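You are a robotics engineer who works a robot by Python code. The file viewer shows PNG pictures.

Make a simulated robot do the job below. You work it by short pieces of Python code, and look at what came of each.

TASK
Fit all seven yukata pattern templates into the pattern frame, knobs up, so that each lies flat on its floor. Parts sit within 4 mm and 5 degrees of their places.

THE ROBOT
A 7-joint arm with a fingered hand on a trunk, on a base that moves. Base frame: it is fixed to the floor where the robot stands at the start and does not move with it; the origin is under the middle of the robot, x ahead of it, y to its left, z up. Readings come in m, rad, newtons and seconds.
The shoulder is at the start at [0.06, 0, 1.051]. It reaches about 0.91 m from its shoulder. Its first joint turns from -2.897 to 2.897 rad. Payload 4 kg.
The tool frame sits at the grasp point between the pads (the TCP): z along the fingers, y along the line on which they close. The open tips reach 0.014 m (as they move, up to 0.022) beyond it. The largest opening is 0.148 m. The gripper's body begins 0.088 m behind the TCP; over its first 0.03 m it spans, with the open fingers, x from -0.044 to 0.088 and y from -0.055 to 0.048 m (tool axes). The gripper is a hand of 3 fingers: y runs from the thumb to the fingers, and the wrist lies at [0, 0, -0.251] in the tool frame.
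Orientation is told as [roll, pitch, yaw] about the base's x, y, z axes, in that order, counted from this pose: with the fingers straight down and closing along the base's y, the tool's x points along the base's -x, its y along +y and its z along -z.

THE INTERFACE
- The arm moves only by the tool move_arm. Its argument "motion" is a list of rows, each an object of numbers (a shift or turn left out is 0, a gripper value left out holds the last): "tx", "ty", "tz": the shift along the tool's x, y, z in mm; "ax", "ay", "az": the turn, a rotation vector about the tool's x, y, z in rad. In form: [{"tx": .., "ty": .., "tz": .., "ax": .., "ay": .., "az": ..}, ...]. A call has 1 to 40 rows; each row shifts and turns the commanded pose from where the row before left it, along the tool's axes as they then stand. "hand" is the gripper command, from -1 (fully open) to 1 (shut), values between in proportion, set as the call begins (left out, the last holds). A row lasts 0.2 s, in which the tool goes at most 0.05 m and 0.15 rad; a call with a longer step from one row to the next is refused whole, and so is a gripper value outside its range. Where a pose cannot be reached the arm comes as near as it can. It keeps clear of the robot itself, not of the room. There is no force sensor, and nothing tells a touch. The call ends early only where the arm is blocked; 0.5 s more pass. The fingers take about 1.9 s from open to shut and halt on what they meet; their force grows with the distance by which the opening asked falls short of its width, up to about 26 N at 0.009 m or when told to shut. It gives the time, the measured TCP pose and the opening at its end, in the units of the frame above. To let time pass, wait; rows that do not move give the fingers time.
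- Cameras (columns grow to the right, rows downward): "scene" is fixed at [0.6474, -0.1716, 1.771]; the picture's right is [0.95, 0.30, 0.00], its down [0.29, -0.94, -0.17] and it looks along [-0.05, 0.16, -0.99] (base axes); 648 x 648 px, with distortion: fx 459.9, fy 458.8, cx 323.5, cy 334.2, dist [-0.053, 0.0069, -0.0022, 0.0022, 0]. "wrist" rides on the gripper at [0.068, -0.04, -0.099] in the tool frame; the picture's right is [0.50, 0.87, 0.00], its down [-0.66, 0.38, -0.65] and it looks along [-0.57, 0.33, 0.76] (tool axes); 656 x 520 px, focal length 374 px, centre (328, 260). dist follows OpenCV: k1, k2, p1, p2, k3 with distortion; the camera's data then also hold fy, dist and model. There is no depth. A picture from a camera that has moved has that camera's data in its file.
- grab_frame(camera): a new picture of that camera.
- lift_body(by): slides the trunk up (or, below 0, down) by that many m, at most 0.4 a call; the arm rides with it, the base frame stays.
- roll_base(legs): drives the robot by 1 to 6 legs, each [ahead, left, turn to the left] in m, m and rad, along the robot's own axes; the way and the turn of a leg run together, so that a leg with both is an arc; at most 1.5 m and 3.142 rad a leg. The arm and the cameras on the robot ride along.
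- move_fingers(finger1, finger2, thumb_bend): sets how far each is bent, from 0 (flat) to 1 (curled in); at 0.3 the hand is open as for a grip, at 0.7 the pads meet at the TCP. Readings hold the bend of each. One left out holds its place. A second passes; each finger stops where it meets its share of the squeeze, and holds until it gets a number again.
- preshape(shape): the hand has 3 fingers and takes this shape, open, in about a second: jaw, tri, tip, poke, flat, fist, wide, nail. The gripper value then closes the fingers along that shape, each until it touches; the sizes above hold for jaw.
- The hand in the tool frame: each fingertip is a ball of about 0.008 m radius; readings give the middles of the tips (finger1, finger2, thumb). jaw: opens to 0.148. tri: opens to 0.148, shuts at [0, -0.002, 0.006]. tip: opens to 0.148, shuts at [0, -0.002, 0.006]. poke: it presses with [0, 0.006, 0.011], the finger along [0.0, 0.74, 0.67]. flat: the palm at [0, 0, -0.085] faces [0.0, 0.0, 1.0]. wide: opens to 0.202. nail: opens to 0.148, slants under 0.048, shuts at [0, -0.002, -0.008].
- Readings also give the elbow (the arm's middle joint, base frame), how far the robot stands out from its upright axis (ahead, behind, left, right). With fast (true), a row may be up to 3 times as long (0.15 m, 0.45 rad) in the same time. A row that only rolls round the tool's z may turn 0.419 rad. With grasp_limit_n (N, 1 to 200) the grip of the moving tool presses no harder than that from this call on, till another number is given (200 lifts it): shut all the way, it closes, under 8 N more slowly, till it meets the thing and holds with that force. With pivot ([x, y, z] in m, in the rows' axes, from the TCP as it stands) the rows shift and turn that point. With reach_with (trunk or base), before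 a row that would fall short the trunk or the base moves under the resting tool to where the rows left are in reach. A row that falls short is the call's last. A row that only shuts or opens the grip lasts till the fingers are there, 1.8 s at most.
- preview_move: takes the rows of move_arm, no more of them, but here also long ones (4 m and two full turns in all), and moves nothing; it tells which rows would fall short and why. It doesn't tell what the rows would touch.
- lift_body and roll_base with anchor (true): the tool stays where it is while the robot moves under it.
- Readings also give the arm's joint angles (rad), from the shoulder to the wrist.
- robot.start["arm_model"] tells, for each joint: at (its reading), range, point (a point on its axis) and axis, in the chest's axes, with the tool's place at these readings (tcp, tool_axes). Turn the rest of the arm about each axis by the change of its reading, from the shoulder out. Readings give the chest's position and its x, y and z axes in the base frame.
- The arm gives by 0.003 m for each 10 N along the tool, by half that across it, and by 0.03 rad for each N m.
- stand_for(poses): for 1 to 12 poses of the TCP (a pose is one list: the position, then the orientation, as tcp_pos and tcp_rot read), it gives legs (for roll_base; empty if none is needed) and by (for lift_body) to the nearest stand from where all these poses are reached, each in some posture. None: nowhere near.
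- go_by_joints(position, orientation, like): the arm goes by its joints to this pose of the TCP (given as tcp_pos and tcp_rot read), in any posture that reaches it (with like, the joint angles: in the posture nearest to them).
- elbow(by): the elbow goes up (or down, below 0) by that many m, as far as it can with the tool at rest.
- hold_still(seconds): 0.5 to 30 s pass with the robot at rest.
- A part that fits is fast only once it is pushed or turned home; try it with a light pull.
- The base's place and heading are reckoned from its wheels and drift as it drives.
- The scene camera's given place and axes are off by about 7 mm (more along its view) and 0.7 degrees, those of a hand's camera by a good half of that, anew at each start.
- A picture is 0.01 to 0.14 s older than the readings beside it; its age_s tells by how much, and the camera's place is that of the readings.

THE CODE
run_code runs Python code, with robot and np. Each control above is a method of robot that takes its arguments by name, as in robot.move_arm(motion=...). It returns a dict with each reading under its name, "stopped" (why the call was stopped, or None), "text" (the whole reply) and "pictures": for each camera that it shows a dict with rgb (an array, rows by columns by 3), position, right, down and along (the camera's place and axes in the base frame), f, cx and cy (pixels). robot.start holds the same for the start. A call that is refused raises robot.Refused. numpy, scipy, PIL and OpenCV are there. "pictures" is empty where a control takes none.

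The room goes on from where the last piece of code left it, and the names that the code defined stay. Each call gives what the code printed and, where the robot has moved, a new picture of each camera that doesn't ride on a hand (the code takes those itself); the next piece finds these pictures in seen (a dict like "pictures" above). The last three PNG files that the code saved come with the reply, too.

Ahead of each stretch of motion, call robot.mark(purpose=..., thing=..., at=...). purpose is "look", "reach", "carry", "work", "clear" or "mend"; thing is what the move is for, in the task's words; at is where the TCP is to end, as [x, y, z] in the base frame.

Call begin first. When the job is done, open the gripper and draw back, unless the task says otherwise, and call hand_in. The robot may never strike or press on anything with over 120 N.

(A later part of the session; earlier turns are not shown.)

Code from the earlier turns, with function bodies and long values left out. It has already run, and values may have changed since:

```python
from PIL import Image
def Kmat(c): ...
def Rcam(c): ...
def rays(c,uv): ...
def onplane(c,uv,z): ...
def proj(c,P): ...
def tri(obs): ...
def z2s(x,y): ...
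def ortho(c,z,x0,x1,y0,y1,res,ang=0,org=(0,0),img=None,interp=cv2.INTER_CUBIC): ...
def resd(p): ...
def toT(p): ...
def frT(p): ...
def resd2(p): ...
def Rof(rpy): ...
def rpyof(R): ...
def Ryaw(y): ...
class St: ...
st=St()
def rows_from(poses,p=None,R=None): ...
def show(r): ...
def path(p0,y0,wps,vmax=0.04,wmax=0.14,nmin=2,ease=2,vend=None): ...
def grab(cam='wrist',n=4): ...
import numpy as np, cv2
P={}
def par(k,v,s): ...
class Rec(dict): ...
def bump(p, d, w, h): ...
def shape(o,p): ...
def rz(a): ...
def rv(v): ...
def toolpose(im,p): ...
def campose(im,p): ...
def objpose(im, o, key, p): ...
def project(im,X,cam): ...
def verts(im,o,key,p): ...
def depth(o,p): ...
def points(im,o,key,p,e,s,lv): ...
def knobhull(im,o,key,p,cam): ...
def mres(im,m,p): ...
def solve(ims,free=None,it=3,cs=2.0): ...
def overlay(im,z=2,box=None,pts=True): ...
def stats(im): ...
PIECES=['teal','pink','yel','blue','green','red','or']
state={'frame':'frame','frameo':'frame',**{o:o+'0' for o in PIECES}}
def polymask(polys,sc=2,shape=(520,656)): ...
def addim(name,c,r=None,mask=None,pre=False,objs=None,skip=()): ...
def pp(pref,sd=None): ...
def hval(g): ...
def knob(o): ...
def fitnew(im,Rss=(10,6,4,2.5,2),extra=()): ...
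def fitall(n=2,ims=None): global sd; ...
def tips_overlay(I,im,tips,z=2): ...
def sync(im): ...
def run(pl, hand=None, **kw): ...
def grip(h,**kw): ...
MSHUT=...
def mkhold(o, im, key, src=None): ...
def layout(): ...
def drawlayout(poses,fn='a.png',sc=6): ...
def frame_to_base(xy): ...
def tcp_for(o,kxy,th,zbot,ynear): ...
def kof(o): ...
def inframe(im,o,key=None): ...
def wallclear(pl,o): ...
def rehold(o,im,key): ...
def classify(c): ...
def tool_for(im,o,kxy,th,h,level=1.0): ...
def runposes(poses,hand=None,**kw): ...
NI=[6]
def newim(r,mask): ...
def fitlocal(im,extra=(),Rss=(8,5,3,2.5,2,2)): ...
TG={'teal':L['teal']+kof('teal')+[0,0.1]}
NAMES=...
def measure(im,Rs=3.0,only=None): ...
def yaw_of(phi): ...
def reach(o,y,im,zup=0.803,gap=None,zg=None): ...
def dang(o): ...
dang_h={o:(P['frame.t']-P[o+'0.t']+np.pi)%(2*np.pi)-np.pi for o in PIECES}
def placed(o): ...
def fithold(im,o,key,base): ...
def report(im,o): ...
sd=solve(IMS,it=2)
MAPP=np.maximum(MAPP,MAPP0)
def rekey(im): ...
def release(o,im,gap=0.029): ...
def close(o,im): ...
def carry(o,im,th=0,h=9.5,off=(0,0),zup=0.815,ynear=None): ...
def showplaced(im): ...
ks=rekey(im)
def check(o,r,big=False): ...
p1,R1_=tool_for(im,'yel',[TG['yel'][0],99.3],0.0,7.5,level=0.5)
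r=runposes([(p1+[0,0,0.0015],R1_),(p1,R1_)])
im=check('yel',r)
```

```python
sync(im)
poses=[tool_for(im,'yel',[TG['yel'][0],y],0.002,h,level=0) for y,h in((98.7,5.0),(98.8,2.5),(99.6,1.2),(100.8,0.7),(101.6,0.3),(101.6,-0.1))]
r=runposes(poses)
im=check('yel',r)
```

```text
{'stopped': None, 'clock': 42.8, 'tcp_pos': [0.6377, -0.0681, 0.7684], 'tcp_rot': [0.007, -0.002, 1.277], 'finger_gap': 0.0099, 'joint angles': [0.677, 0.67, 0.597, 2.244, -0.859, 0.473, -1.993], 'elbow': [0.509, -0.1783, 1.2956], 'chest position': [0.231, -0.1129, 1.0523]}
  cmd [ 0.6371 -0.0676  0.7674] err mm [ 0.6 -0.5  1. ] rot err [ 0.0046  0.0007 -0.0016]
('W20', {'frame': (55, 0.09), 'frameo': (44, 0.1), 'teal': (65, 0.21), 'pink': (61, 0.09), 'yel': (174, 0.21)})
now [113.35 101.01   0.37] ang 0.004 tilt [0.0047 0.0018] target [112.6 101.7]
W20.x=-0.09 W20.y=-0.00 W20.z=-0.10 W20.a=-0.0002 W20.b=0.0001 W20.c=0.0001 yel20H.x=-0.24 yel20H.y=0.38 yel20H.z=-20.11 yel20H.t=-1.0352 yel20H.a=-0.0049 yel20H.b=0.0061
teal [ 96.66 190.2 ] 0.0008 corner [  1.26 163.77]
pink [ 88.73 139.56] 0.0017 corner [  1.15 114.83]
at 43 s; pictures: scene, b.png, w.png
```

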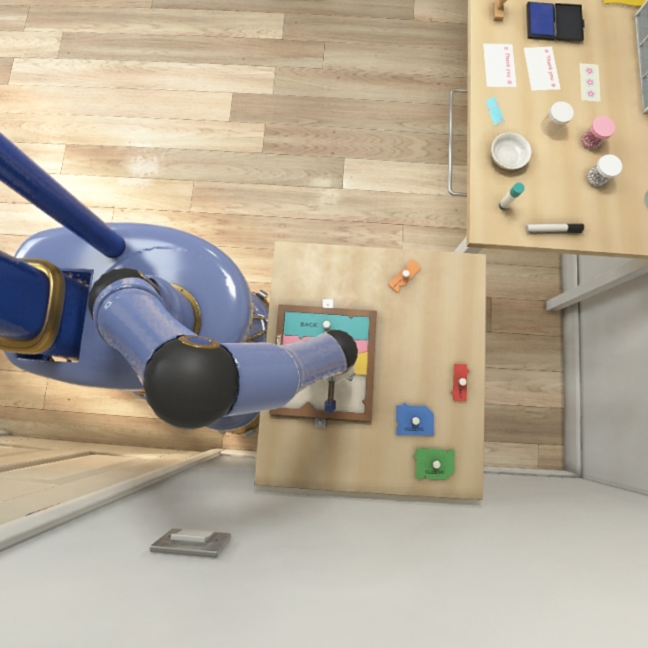

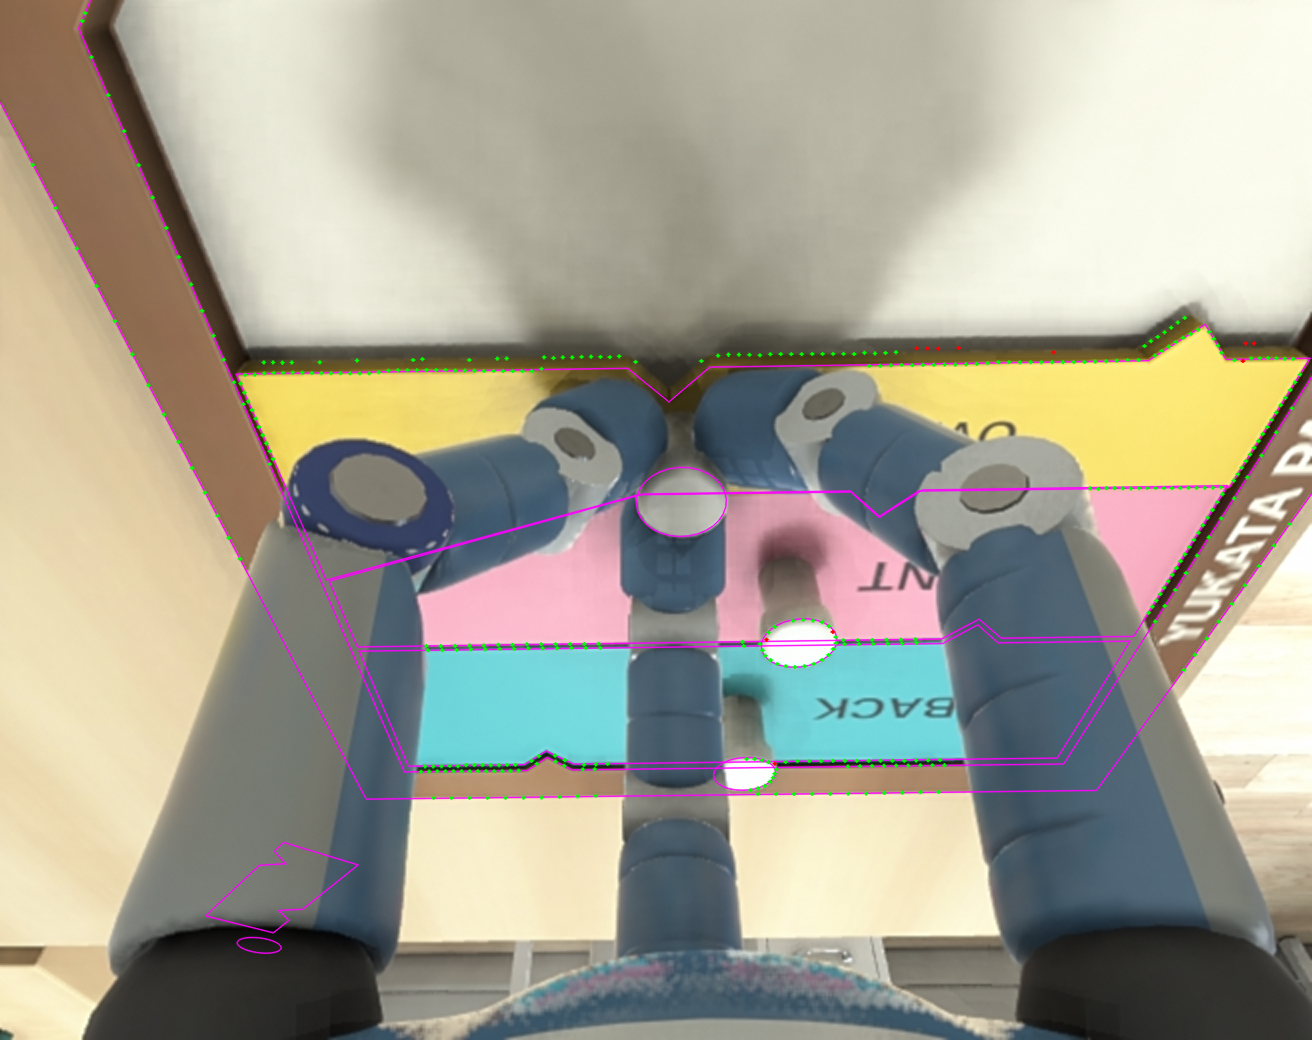

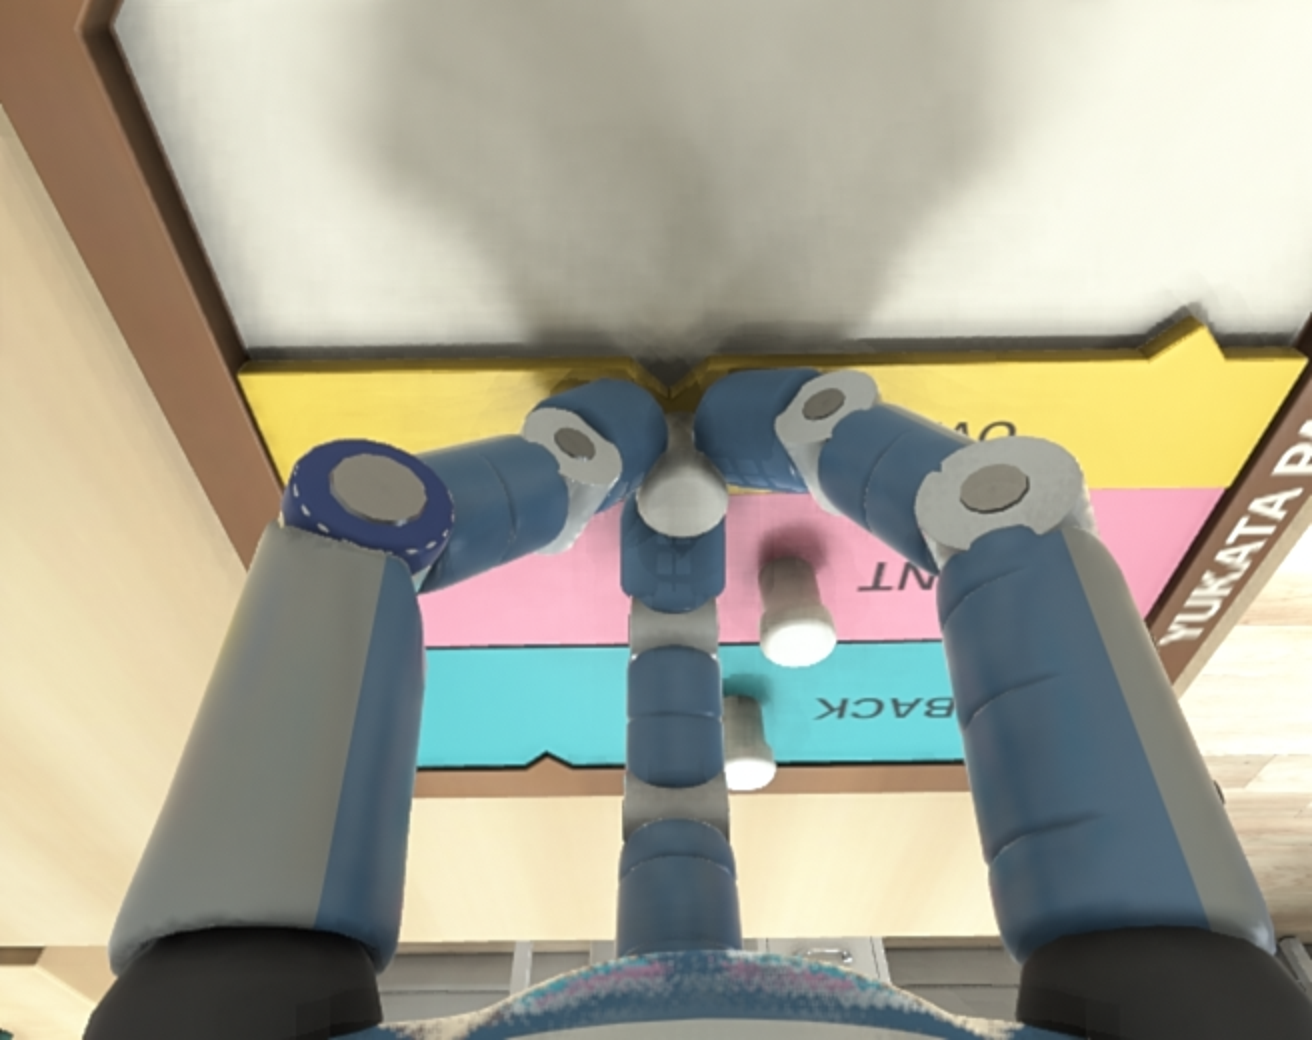

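```python
sync(im)
r=runposes([tool_for(im,'yel',[112.9,101.8],0.002,0.2,level=0),tool_for(im,'yel',[112.8,102.3],0.002,0.1,level=0)])
im=check('yel',r)
def release(o,im,gap=0.029):
    sync(im)
    robot.mark(purpose='clear',thing=NAMES[o],at=[float(x) for x in st.p+[0,0,0.002]])
    po,Ro=objpose(im,o,im['objs'][o],P)
    r=runposes([(st.p.copy(),st.R),(st.p.copy(),st.R),(st.p+[0,0,0.001],st.R),(st.p+[0,0,0.002],st.R)],hand=hval(gap)); print(r['fingertips'])
    key='%s%dF'%(o,NI[0]+1); par(key+'.x',po[0],2);par(key+'.y',po[1],2);par(key+'.t',np.arctan2(Ro[1,0],Ro[0,0]),.03); state[o]=key
    i2=newim(r,MAPP); ks=rekey(i2); fitnew(i2,(5,3,2.5,2,2),ks); fitall(1,[i2]); print(stats(i2)); showplaced(i2)
    Image.fromarray(overlay(i2,2)).save('b.png')
    return i2
d,th,tl=inframe(im,'yel')
if abs(d[2])<0.8 and np.abs(tl).max()<0.015: im=release('yel',im)
```

```text
{'stopped': None, 'clock': 43.3, 'tcp_pos': [0.6366, -0.0668, 0.7673], 'tcp_rot': [0.007, -0.002, 1.277], 'finger_gap': 0.0094, 'joint angles': [0.674, 0.67, 0.593, 2.248, -0.862, 0.469, -1.988], 'elbow': [0.5099, -0.1758, 1.2964], 'chest position': [0.231, -0.1128, 1.0523]}
  cmd [ 0.6367 -0.067   0.7679] err mm [-0.1  0.2 -0.6] rot err [-0.0005 -0.001   0.0026]
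('W21', {'frame': (60, 0.08), 'frameo': (44, 0.1), 'teal': (63, 0.12), 'pink': (60, 0.13), 'yel': (205, 0.19)})
now [ 1.1235e+02  1.0212e+02 -3.0000e-02] ang 0.0046 tilt [0.0043 0.0019] target [112.6 101.7]
W21.x=-0.10 W21.y=-0.17 W21.z=0.51 W21.a=0.0005 W21.b=0.0008 W21.c=0.0002 yel21H.x=-0.26 yel21H.y=0.27 yel21H.z=-20.16 yel21H.t=-1.0348 yel21H.a=-0.0050 yel21H.b=0.0069
teal [ 96.62 190.36] 0.0028 corner [  1.22 163.92]
pink [ 88.32 140.47] 0.0018 corner [  0.74 115.74]
{'stopped': None, 'clock': 45.3, 'tcp_pos': [0.6359, -0.0671, 0.77], 'tcp_rot': [0.007, -0.002, 1.277], 'finger_gap': 0.0301, 'joint angles': [0.677, 0.667, 0.6, 2.248, -0.857, 0.475, -1.993], 'elbow': [0.5079, -0.1792, 1.2979], 'chest position': [0.231, -0.1129, 1.0523]}
  cmd [ 0.6362 -0.0672  0.7698] err mm [-0.3  0.1  0.2] rot err [-0.0012 -0.0004  0.0004]
[[0.0207, 0.0103, 0.0067], [-0.0191, 0.0113, 0.0059], [0.0005, -0.0225, 0.0054]]
('W22', {'frame': (49, 0.08), 'frameo': (35, 0.12), 'teal': (61, 0.17), 'pink': (48, 0.2), 'yel': (91, 0.15)})
teal [ 96.63 190.36] 0.0019 corner [  1.18 163.94]
pink [ 88.33 140.7 ] -0.0019 corner [  0.72 115.99]
yel [112.25 101.91] 0.0032 corner [ 0.52 86.57]
at 45 s; pictures: scene, w.png, b.png
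```

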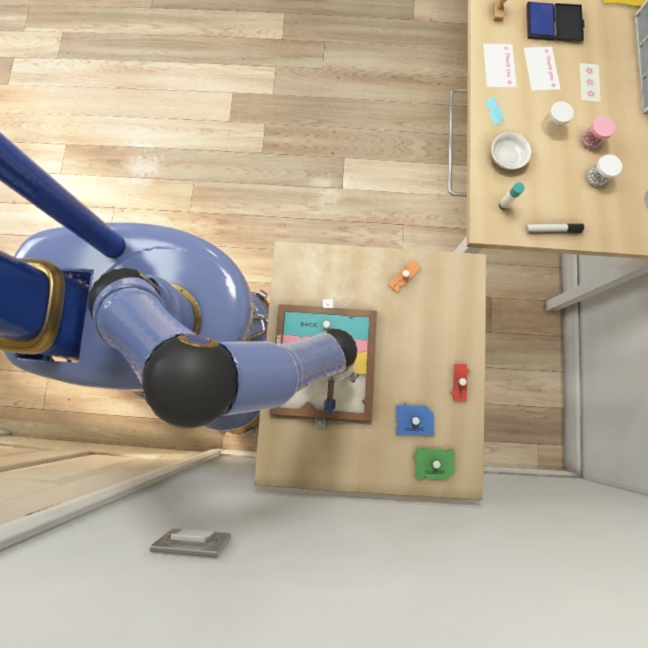

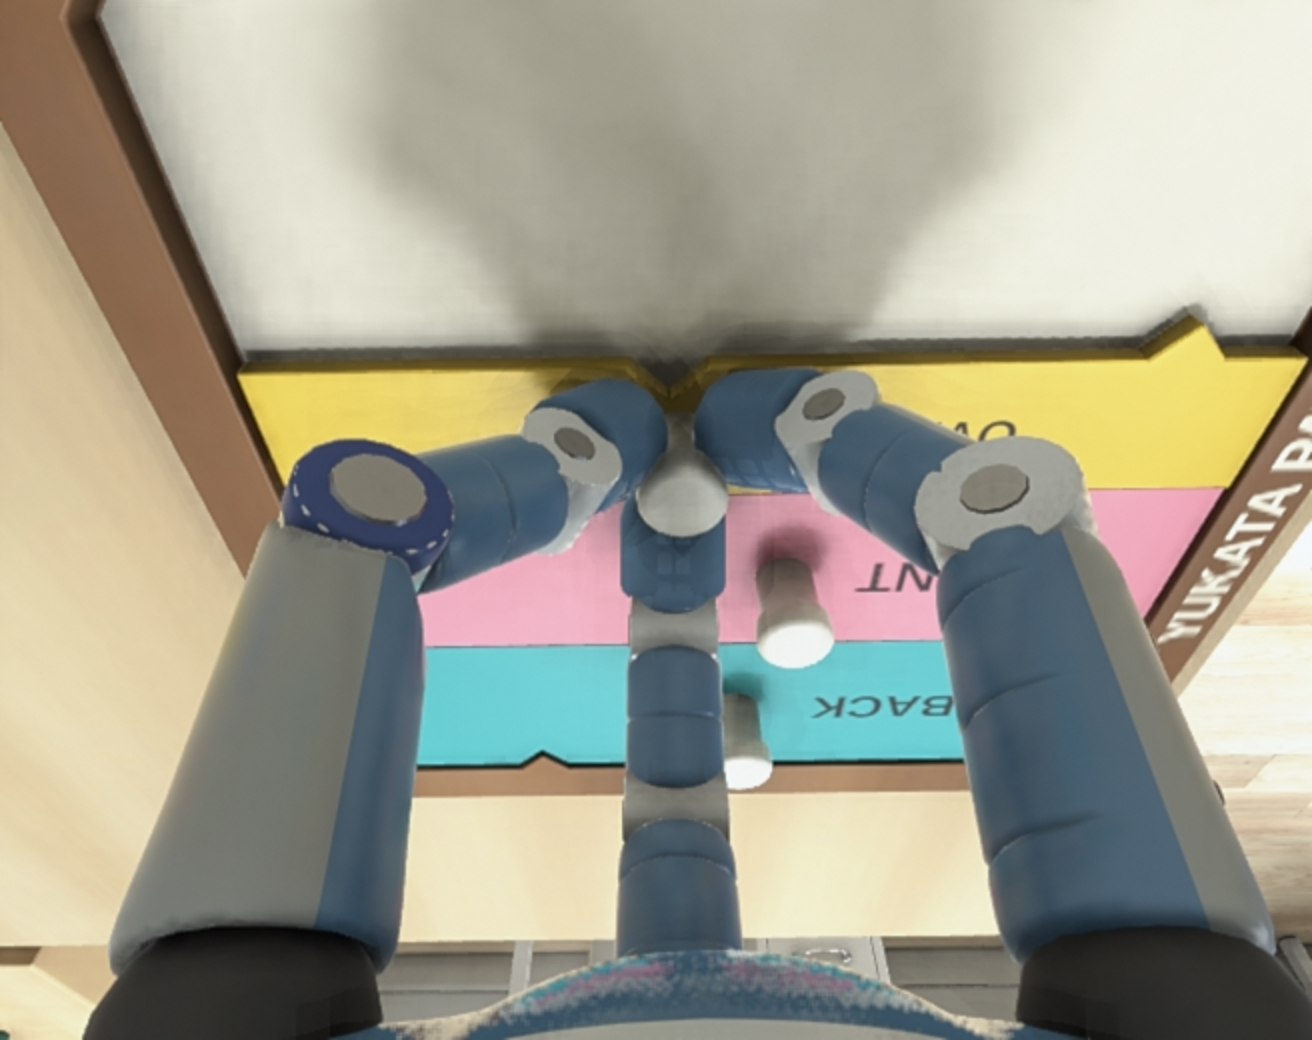

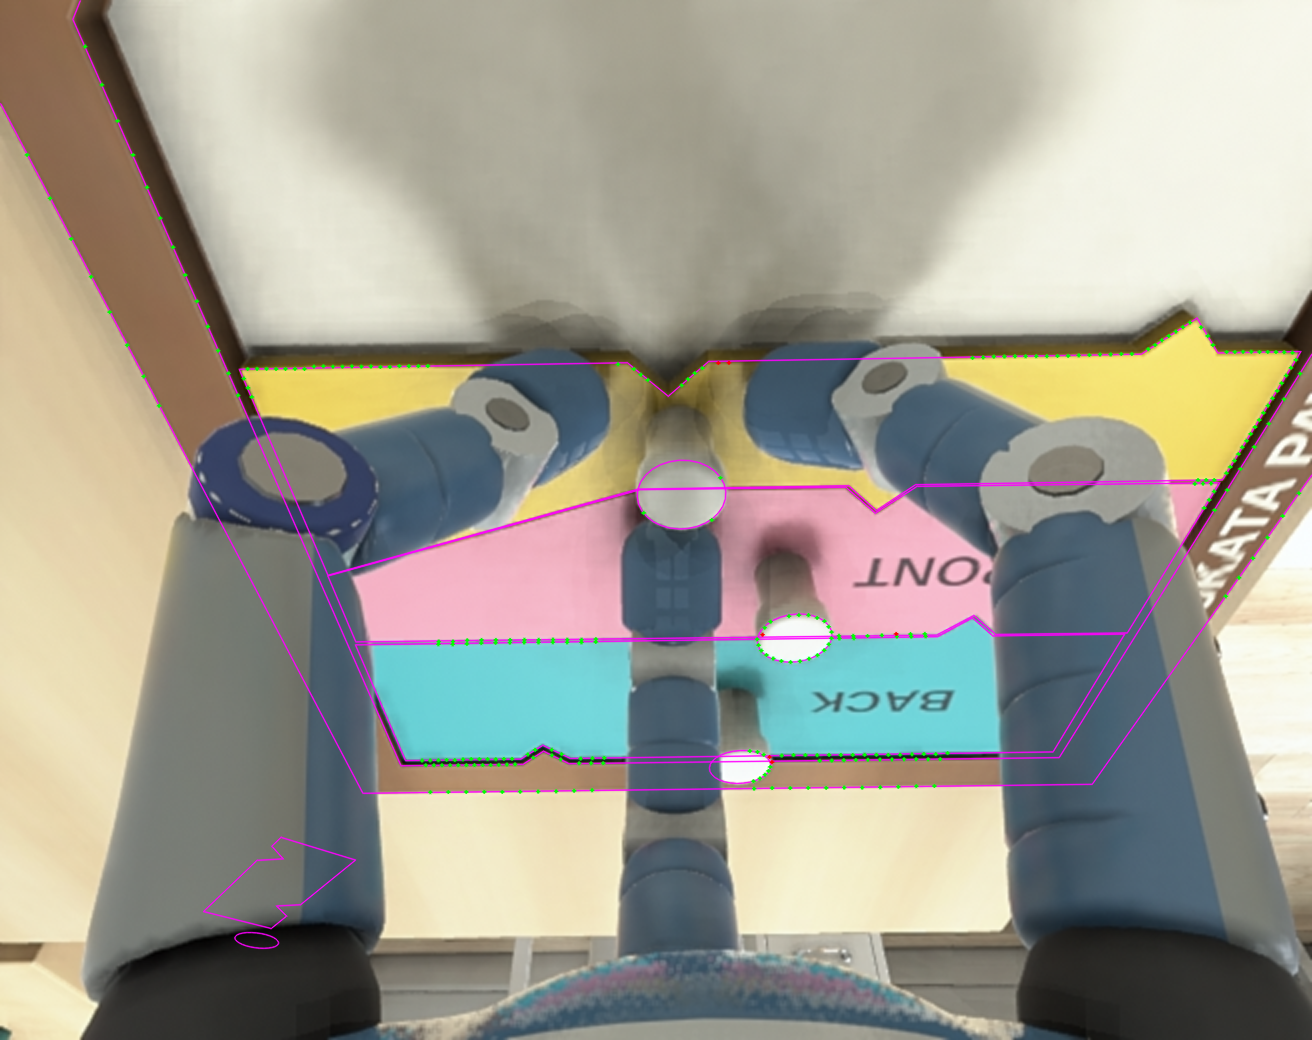

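```python
ZG=0.7615
def reach(o,y,im,zup=0.806,gap=None,zg=None):
    sync(im); p0=st.p.copy(); y0=st.y
    g=knob(o); g[2]=zg or ZG
    dv=g-p0; dv[2]=0; D=np.linalg.norm(dv); u=dv/D; a=min(0.035,D*.25)
    up=lambda p,z:np.array([p[0],p[1],z])
    wps=[(up(p0,p0[2]+0.025),y0),(up(p0+u*a,zup),y0+(y-y0)*.12),(up(g-u*a,zup-0.004),y0+(y-y0)*.93),(up(g,g[2]+0.026),y),(g,y)]
    pl=path(p0,y0,wps,vmax=0.028,wmax=0.145,ease=3)
    pv=robot.preview_move(motion=rows_from([(p,Ryaw(yy)) for p,yy in pl])); print(len(pl),pv['text'].split('\n')[0])
    assert 'every row' in pv['text'],pv['text']
    robot.mark(purpose='reach',thing=NAMES[o],at=[float(x) for x in g])
    r=run(pl,hand=None if gap is None else hval(gap))
    i2=newim(r,MAPP); fitlocal(i2); fitall(2,[i2]); print(stats(i2))
    t,R=toolpose(i2,P); print('knob-tcp',np.round(knob(o)*1000-t,2)); pp([o,state[o],i2['id']],sd)
    Image.fromarray(overlay(i2,2)).save('a.png')
    return i2
im=reach('blue',yaw_of(-90)-dang_h['blue'],im)
t,R=toolpose(im,P)
if np.linalg.norm((knob('blue')*1000-t)[:2])<4 and st.last['stopped'] is None: im=close('blue',im)
```

```text
17 every row is in reach
{'stopped': None, 'clock': 49.0, 'tcp_pos': [0.849, -0.1318, 0.762], 'tcp_rot': [0.006, 0.0, -0.243], 'finger_gap': 0.0301, 'joint angles': [0.499, 1.007, 0.335, 1.353, -0.374, 0.843, -1.152], 'elbow': [0.5846, -0.1643, 1.2009], 'chest position': [0.2312, -0.1129, 1.0523]}
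  cmd [ 0.8476 -0.1301  0.7615] -0.24 err mm [ 1.4 -1.7  0.5] rot err [ 0.0058 -0.0014 -0.003 ]
('W23', {'blue': (154, 0.2), 'green': (54, 0.13), 'red': (43, 0.13)})
knob-tcp [-1.32 -0.45 -3.31]
blue.W=65.01(0.13) blue.H=82.87(0.17) blue.ch=17.77(0.14) blue.a=63.44(0.15) blue.b=21.52(0.08) blue.kx=31.72(0.12) blue.ky=43.54(0.18) blue0.x=847.60(0.28) blue0.y=-130.42(0.27) blue0.t=1.8539(0.0015) W23.x=-0.15(0.28) W23.y=1.52(0.26) W23.z=0.10(0.21) W23.a=-0.0003(0.00092) W23.b=0.0002(0.0011) W23.c=-0.0005(0.00084)
{'stopped': None, 'clock': 50.3, 'tcp_pos': [0.8488, -0.1318, 0.7623], 'tcp_rot': [0.006, 0.0, -0.242], 'finger_gap': 0.0129, 'joint angles': [0.501, 1.005, 0.335, 1.354, -0.374, 0.841, -1.152], 'elbow': [0.5835, -0.1675, 1.2037], 'chest position': [0.2311, -0.1129, 1.0523]}
  tips [[0.0118, 0.0057, 0.0053], [-0.01, 0.0046, 0.0052], [0.0, -0.0129, 0.0055]]
('W24', {'blue': (144, 0.23), 'green': (96, 0.13), 'red': (43, 0.11)})
blue.W=65.04(0.12) blue.H=82.97(0.15) blue.ch=17.76(0.13) blue.a=63.48(0.14) blue.b=21.57(0.069) blue.kx=31.75(0.12) blue.ky=43.57(0.17) W24.x=-0.23(0.27) W24.y=1.17(0.27) W24.z=0.28(0.22) W24.a=0.0005(0.00091) W24.b=0.0001(0.0011) W24.c=-0.0001(0.00098) blue24H.x=-1.48(0.2) blue24H.y=-1.15(0.19) blue24H.z=-21.50(0.35) blue24H.t=2.1322(0.0017) blue24H.a=-0.0059(0.0039) blue24H.b=0.0020(0.003)
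lifted by 1.872201482071385 tilt [ 0.00163533 -0.00056297]
at 50 s; pictures: scene, a.png, b.png
```

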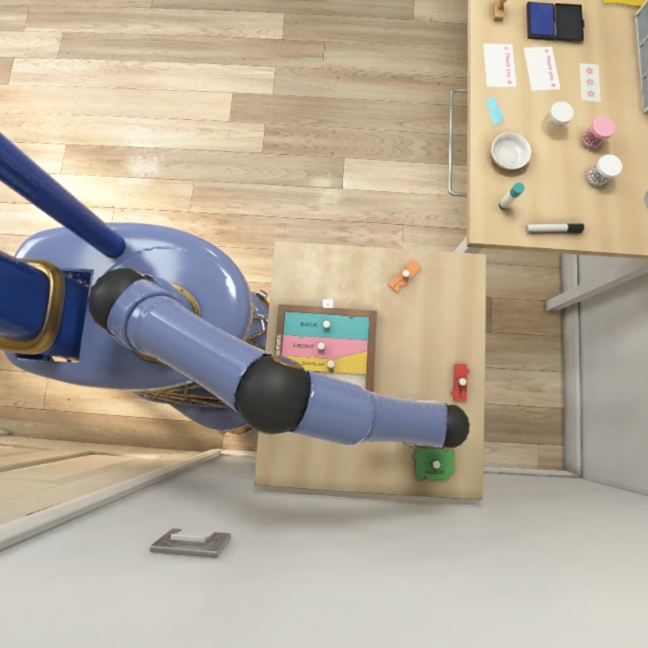

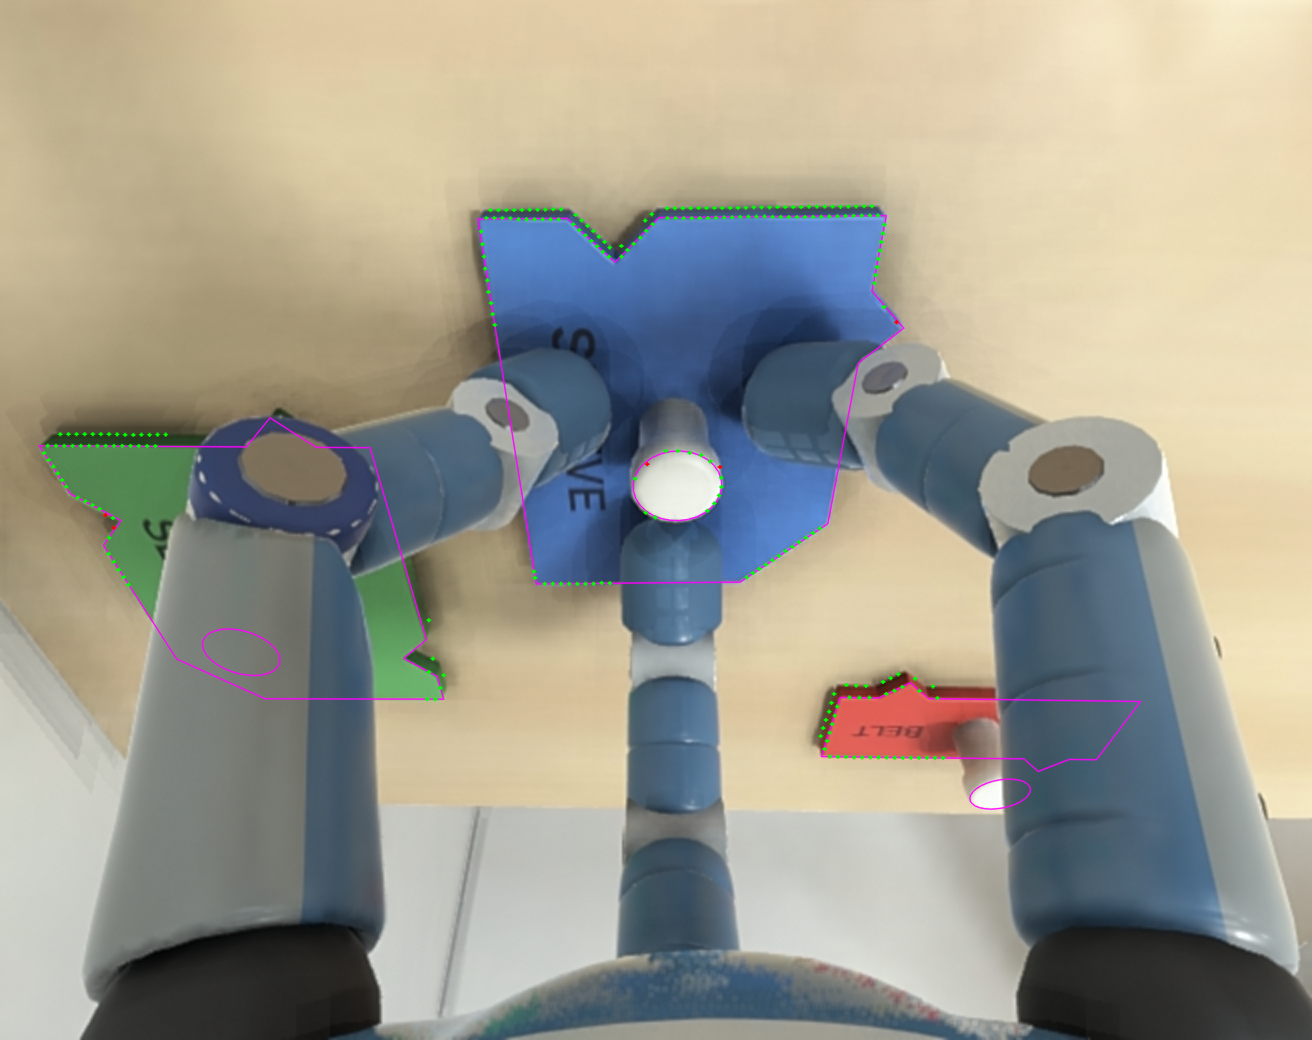

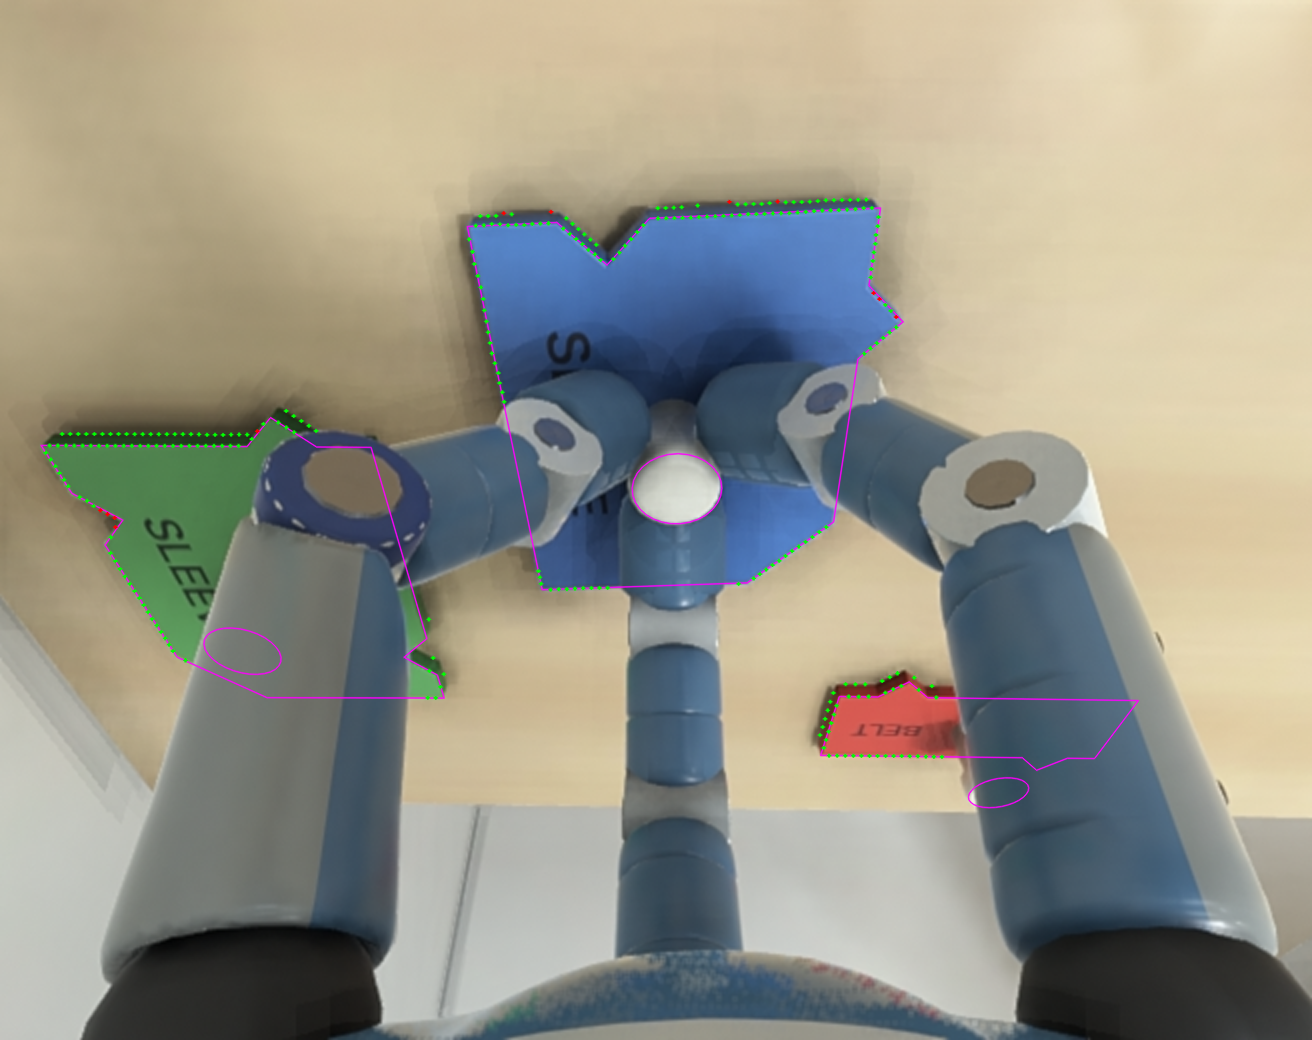

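```python
def sdist(poly,pts):
    c=(poly*100).astype(np.float32).reshape(-1,1,2)
    return np.array([cv2.pointPolygonTest(c,(float(p[0]*100),float(p[1]*100)),True)/100 for p in pts])
def clear(o,kxy,th=0):
    v=np.asarray(kxy)+(shape(o,P)-kof(o))@rz(th)[:2,:2].T; F=shape('frame',P)
    c={'frame':min(sdist(F,v).min(),(-sdist(v,F)).min())}
    for q in PIECES:
        if q!=o and state[q].endswith('F'):
            w=placed(q); c[q]=min((-sdist(w,v)).min(),(-sdist(v,w)).min())
    return c
def best(o,c0,rx=2.5,ry=2.5):
    b=None
    for dx in np.arange(-rx,rx+.01,.1):
        for dy in np.arange(-ry,ry+.01,.1):
            m=min(clear(o,c0+[dx,dy]).values())-0.02*np.hypot(dx,dy)
            if b is None or m>b[0]: b=(m,c0+[dx,dy])
    return b[1],{k:round(float(v),2) for k,v in clear(o,b[1]).items()}
L,gx,gy=layout(); print(gx,gy,L)
for o in ('frame','blue','green','red','or'): pp([o],sd)
e,c=best('blue',L['blue']+kof('blue')); print(e,c,e-kof('blue'))
TG['blue']=e
im=carry('blue',im,h=9.0)
```

```text
1.091817646303923 0.9462582867228292 {'teal': array([  0.98256511, 163.2001346 ]), 'pink': array([  0.95855996, 115.0346817 ]), 'yel': array([ 0.82774829, 84.87971714]), 'blue': array([1.09181765, 0.95370586]), 'green': array([67.22365648,  0.95889575]), 'red': array([133.20634652,   1.07482106]), 'or': array([163.44240281,   0.79761048])}
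frame.W=193.04(0.22) frame.H=217.25(0.23) frame.rim=15.34(0.028) frame.a=66.54(0.39) frame.cw=18.00(0.88) frame.ch=17.82(0.86) frame.b=26.97(0.26) frame.c=150.41(0.2) frame.tw=6.76(0.27) frame.th=6.80(0.28) frame.x=550.29(0.23) frame.y=-193.21(0.22) frame.t=0.2363(0.00095)
blue.W=65.04(0.12) blue.H=82.97(0.15) blue.ch=17.76(0.13) blue.a=63.48(0.14) blue.b=21.57(0.069) blue.kx=31.75(0.12) blue.ky=43.57(0.17)
green.W=64.89(0.16) green.H=82.96(0.3) green.ch=17.15(0.65) green.a=17.37(0.44) green.b=47.28(0.18) green.c=63.47(0.32) green.kx=33.72(0.33) green.ky=43.28(0.39)
red.W=29.14(0.13) red.H=82.73(0.71) red.a=67.63(0.39) red.b=17.45(0.2) red.kx=15.08(0.24) red.ky=41.93(0.21)
or.W=28.51(0.11) or.H=83.28(0.42) or.a=24.29(0.75) or.b=67.29(0.45) or.kx=14.59(0.094) or.ky=41.35(0.48)
[32.94246131 45.227363  ] {'frame': 1.19, 'teal': 72.57, 'pink': 31.6, 'yel': 1.21} [1.19181765 1.65370586]
20 every row is in reach wall 0.12030478696743052
{'stopped': None, 'clock': 54.8, 'tcp_pos': [0.571, -0.1421, 0.7771], 'tcp_rot': [0.0, -0.004, -1.892], 'finger_gap': 0.0133, 'joint angles': [0.361, 0.463, -0.033, 2.473, 0.065, 0.209, 0.105], 'elbow': [0.4714, -0.1236, 1.3391], 'chest position': [0.2309, -0.1129, 1.0523]}
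  cmd [ 0.5723 -0.1433  0.778 ] -1.8959 err mm [-1.3  1.2 -0.9] rot err [-0.0038  0.0013  0.0039]
('W25', {'frame': (20, 0.18), 'frameo': (34, 0.08), 'yel': (115, 0.13), 'blue': (156, 0.17)})
now [31.87 45.39  9.87] ang -0.0224 tilt [ 0.0308 -0.0076] target [32.94 45.23]
W25.x=0.44 W25.y=-0.94 W25.z=-0.04 W25.a=0.0002 W25.b=0.0003 W25.c=-0.0005 blue25H.x=-1.14 blue25H.y=-1.30 blue25H.z=-19.83 blue25H.t=2.1066 blue25H.a=-0.0301 blue25H.b=-0.0073
teal [ 96.7  190.54] 0.0022 corner [  1.21 164.03]
pink [ 88.39 140.86] -0.0016 corner [  0.77 116.05]
yel [112.24 102.29] 0.0009 corner [ 0.56 86.8 ]
at 55 s; pictures: scene, b.png, w.png
```

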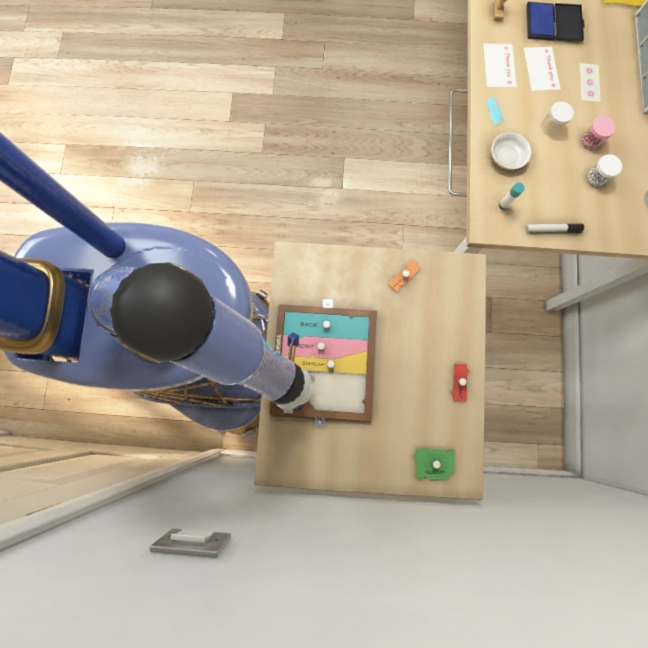

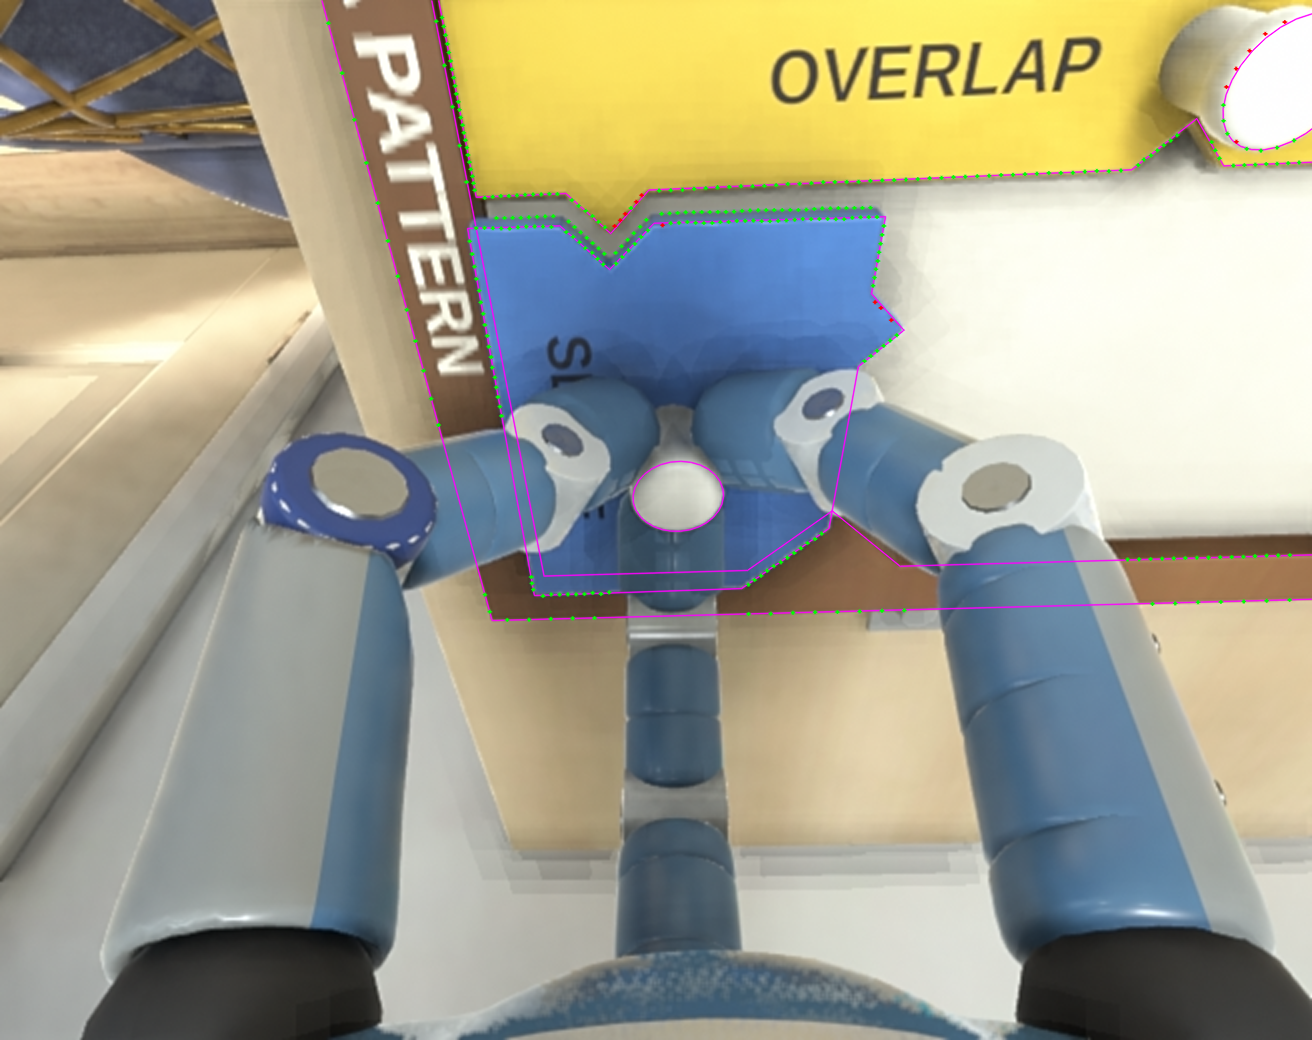

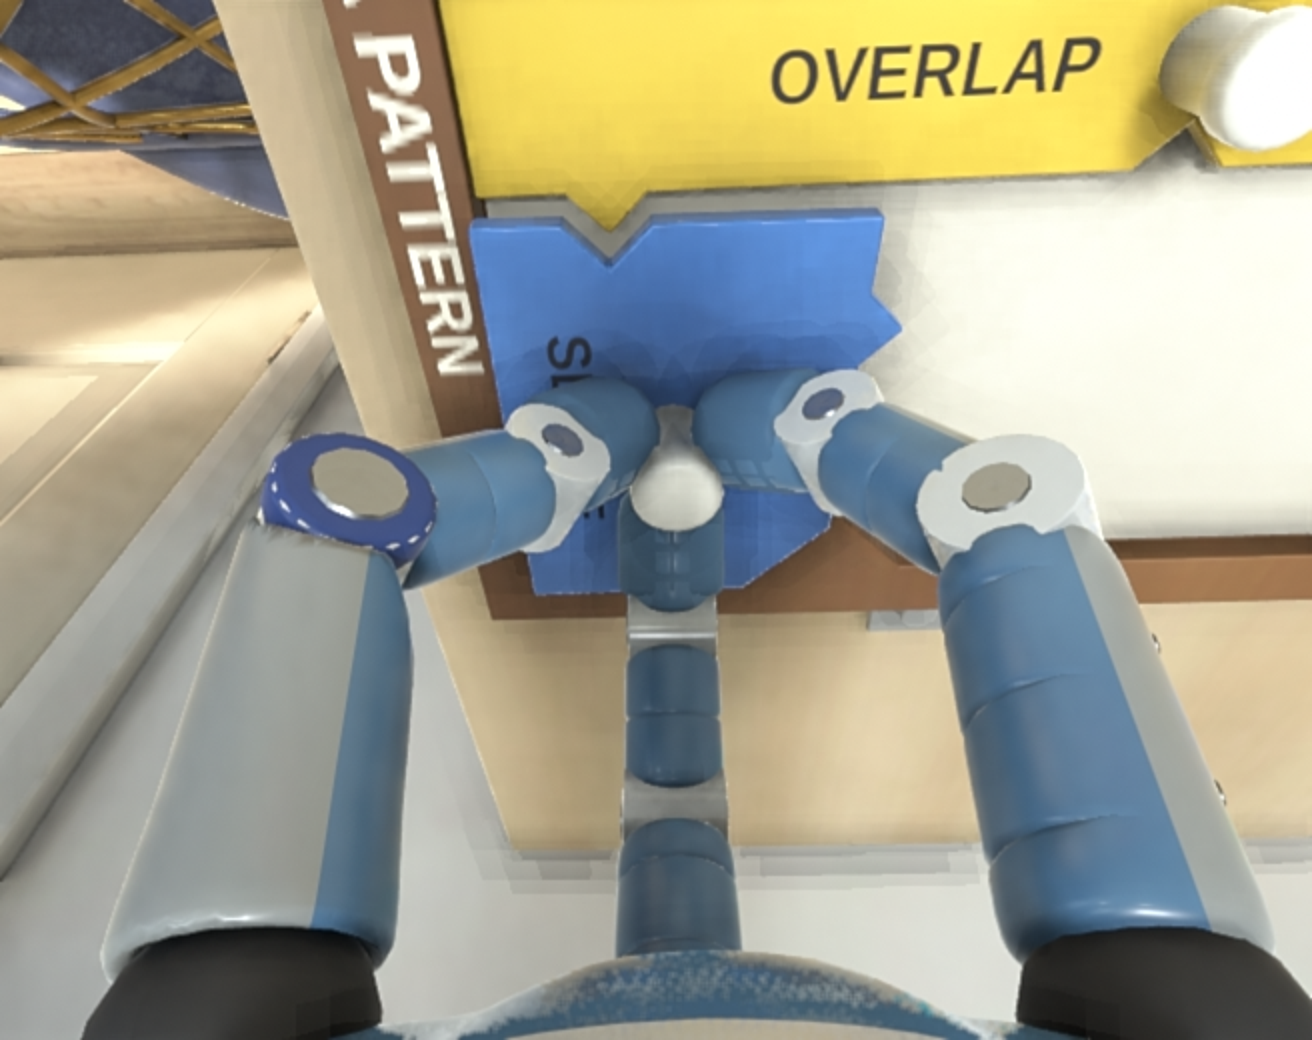

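```python
ZG=0.7605
e,c=best('blue',L['blue']+kof('blue')); print(e,c); TG['blue']=e
sync(im)
p1,R1_=tool_for(im,'blue',e+[0.1,0],0.0,7.5,level=0.7)
r=runposes([(p1+[0,0,0.0012],R1_),(p1,R1_)])
im=check('blue',r)
d,th,tl=inframe(im,'blue'); print(clear('blue',d[:2],th))
```

```text
[33.03912789 45.35716201] {'frame': 1.26, 'teal': 72.28, 'pink': 31.29, 'yel': 1.2}
{'stopped': None, 'clock': 55.4, 'tcp_pos': [0.5711, -0.1416, 0.7741], 'tcp_rot': [0.017, 0.002, -1.874], 'finger_gap': 0.0133, 'joint angles': [0.367, 0.466, -0.026, 2.484, 0.059, 0.175, 0.093], 'elbow': [0.4723, -0.122, 1.3381], 'chest position': [0.231, -0.1128, 1.0523]}
  cmd [ 0.5723 -0.1427  0.7747] err mm [-1.2  1.1 -0.6] rot err [-0.001   0.0045 -0.0036]
('W26', {'frame': (26, 0.19), 'frameo': (35, 0.07), 'yel': (116, 0.18), 'blue': (157, 0.16)})
now [33.64 45.33  7.64] ang -0.0049 tilt [ 0.0149 -0.0013] target [33.04 45.36]
W26.x=1.46 W26.y=-0.99 W26.z=0.33 W26.a=-0.0002 W26.b=-0.0007 W26.c=-0.0011 blue26H.x=-1.18 blue26H.y=-1.36 blue26H.z=-19.69 blue26H.t=2.1061 blue26H.a=-0.0321 blue26H.b=-0.0067
teal [ 96.7  190.54] 0.0022 corner [  1.21 164.03]
pink [ 88.39 140.86] -0.0016 corner [  0.77 116.05]
yel [112.25 102.38] 0.0012 corner [ 0.57 86.89]
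{'frame': np.float64(0.9161213566421458), 'teal': np.float64(72.33983968597302), 'pink': np.float64(31.260419013444263), 'yel': np.float64(0.692076423142804)}
at 55 s; pictures: scene, b.png, w.png
```

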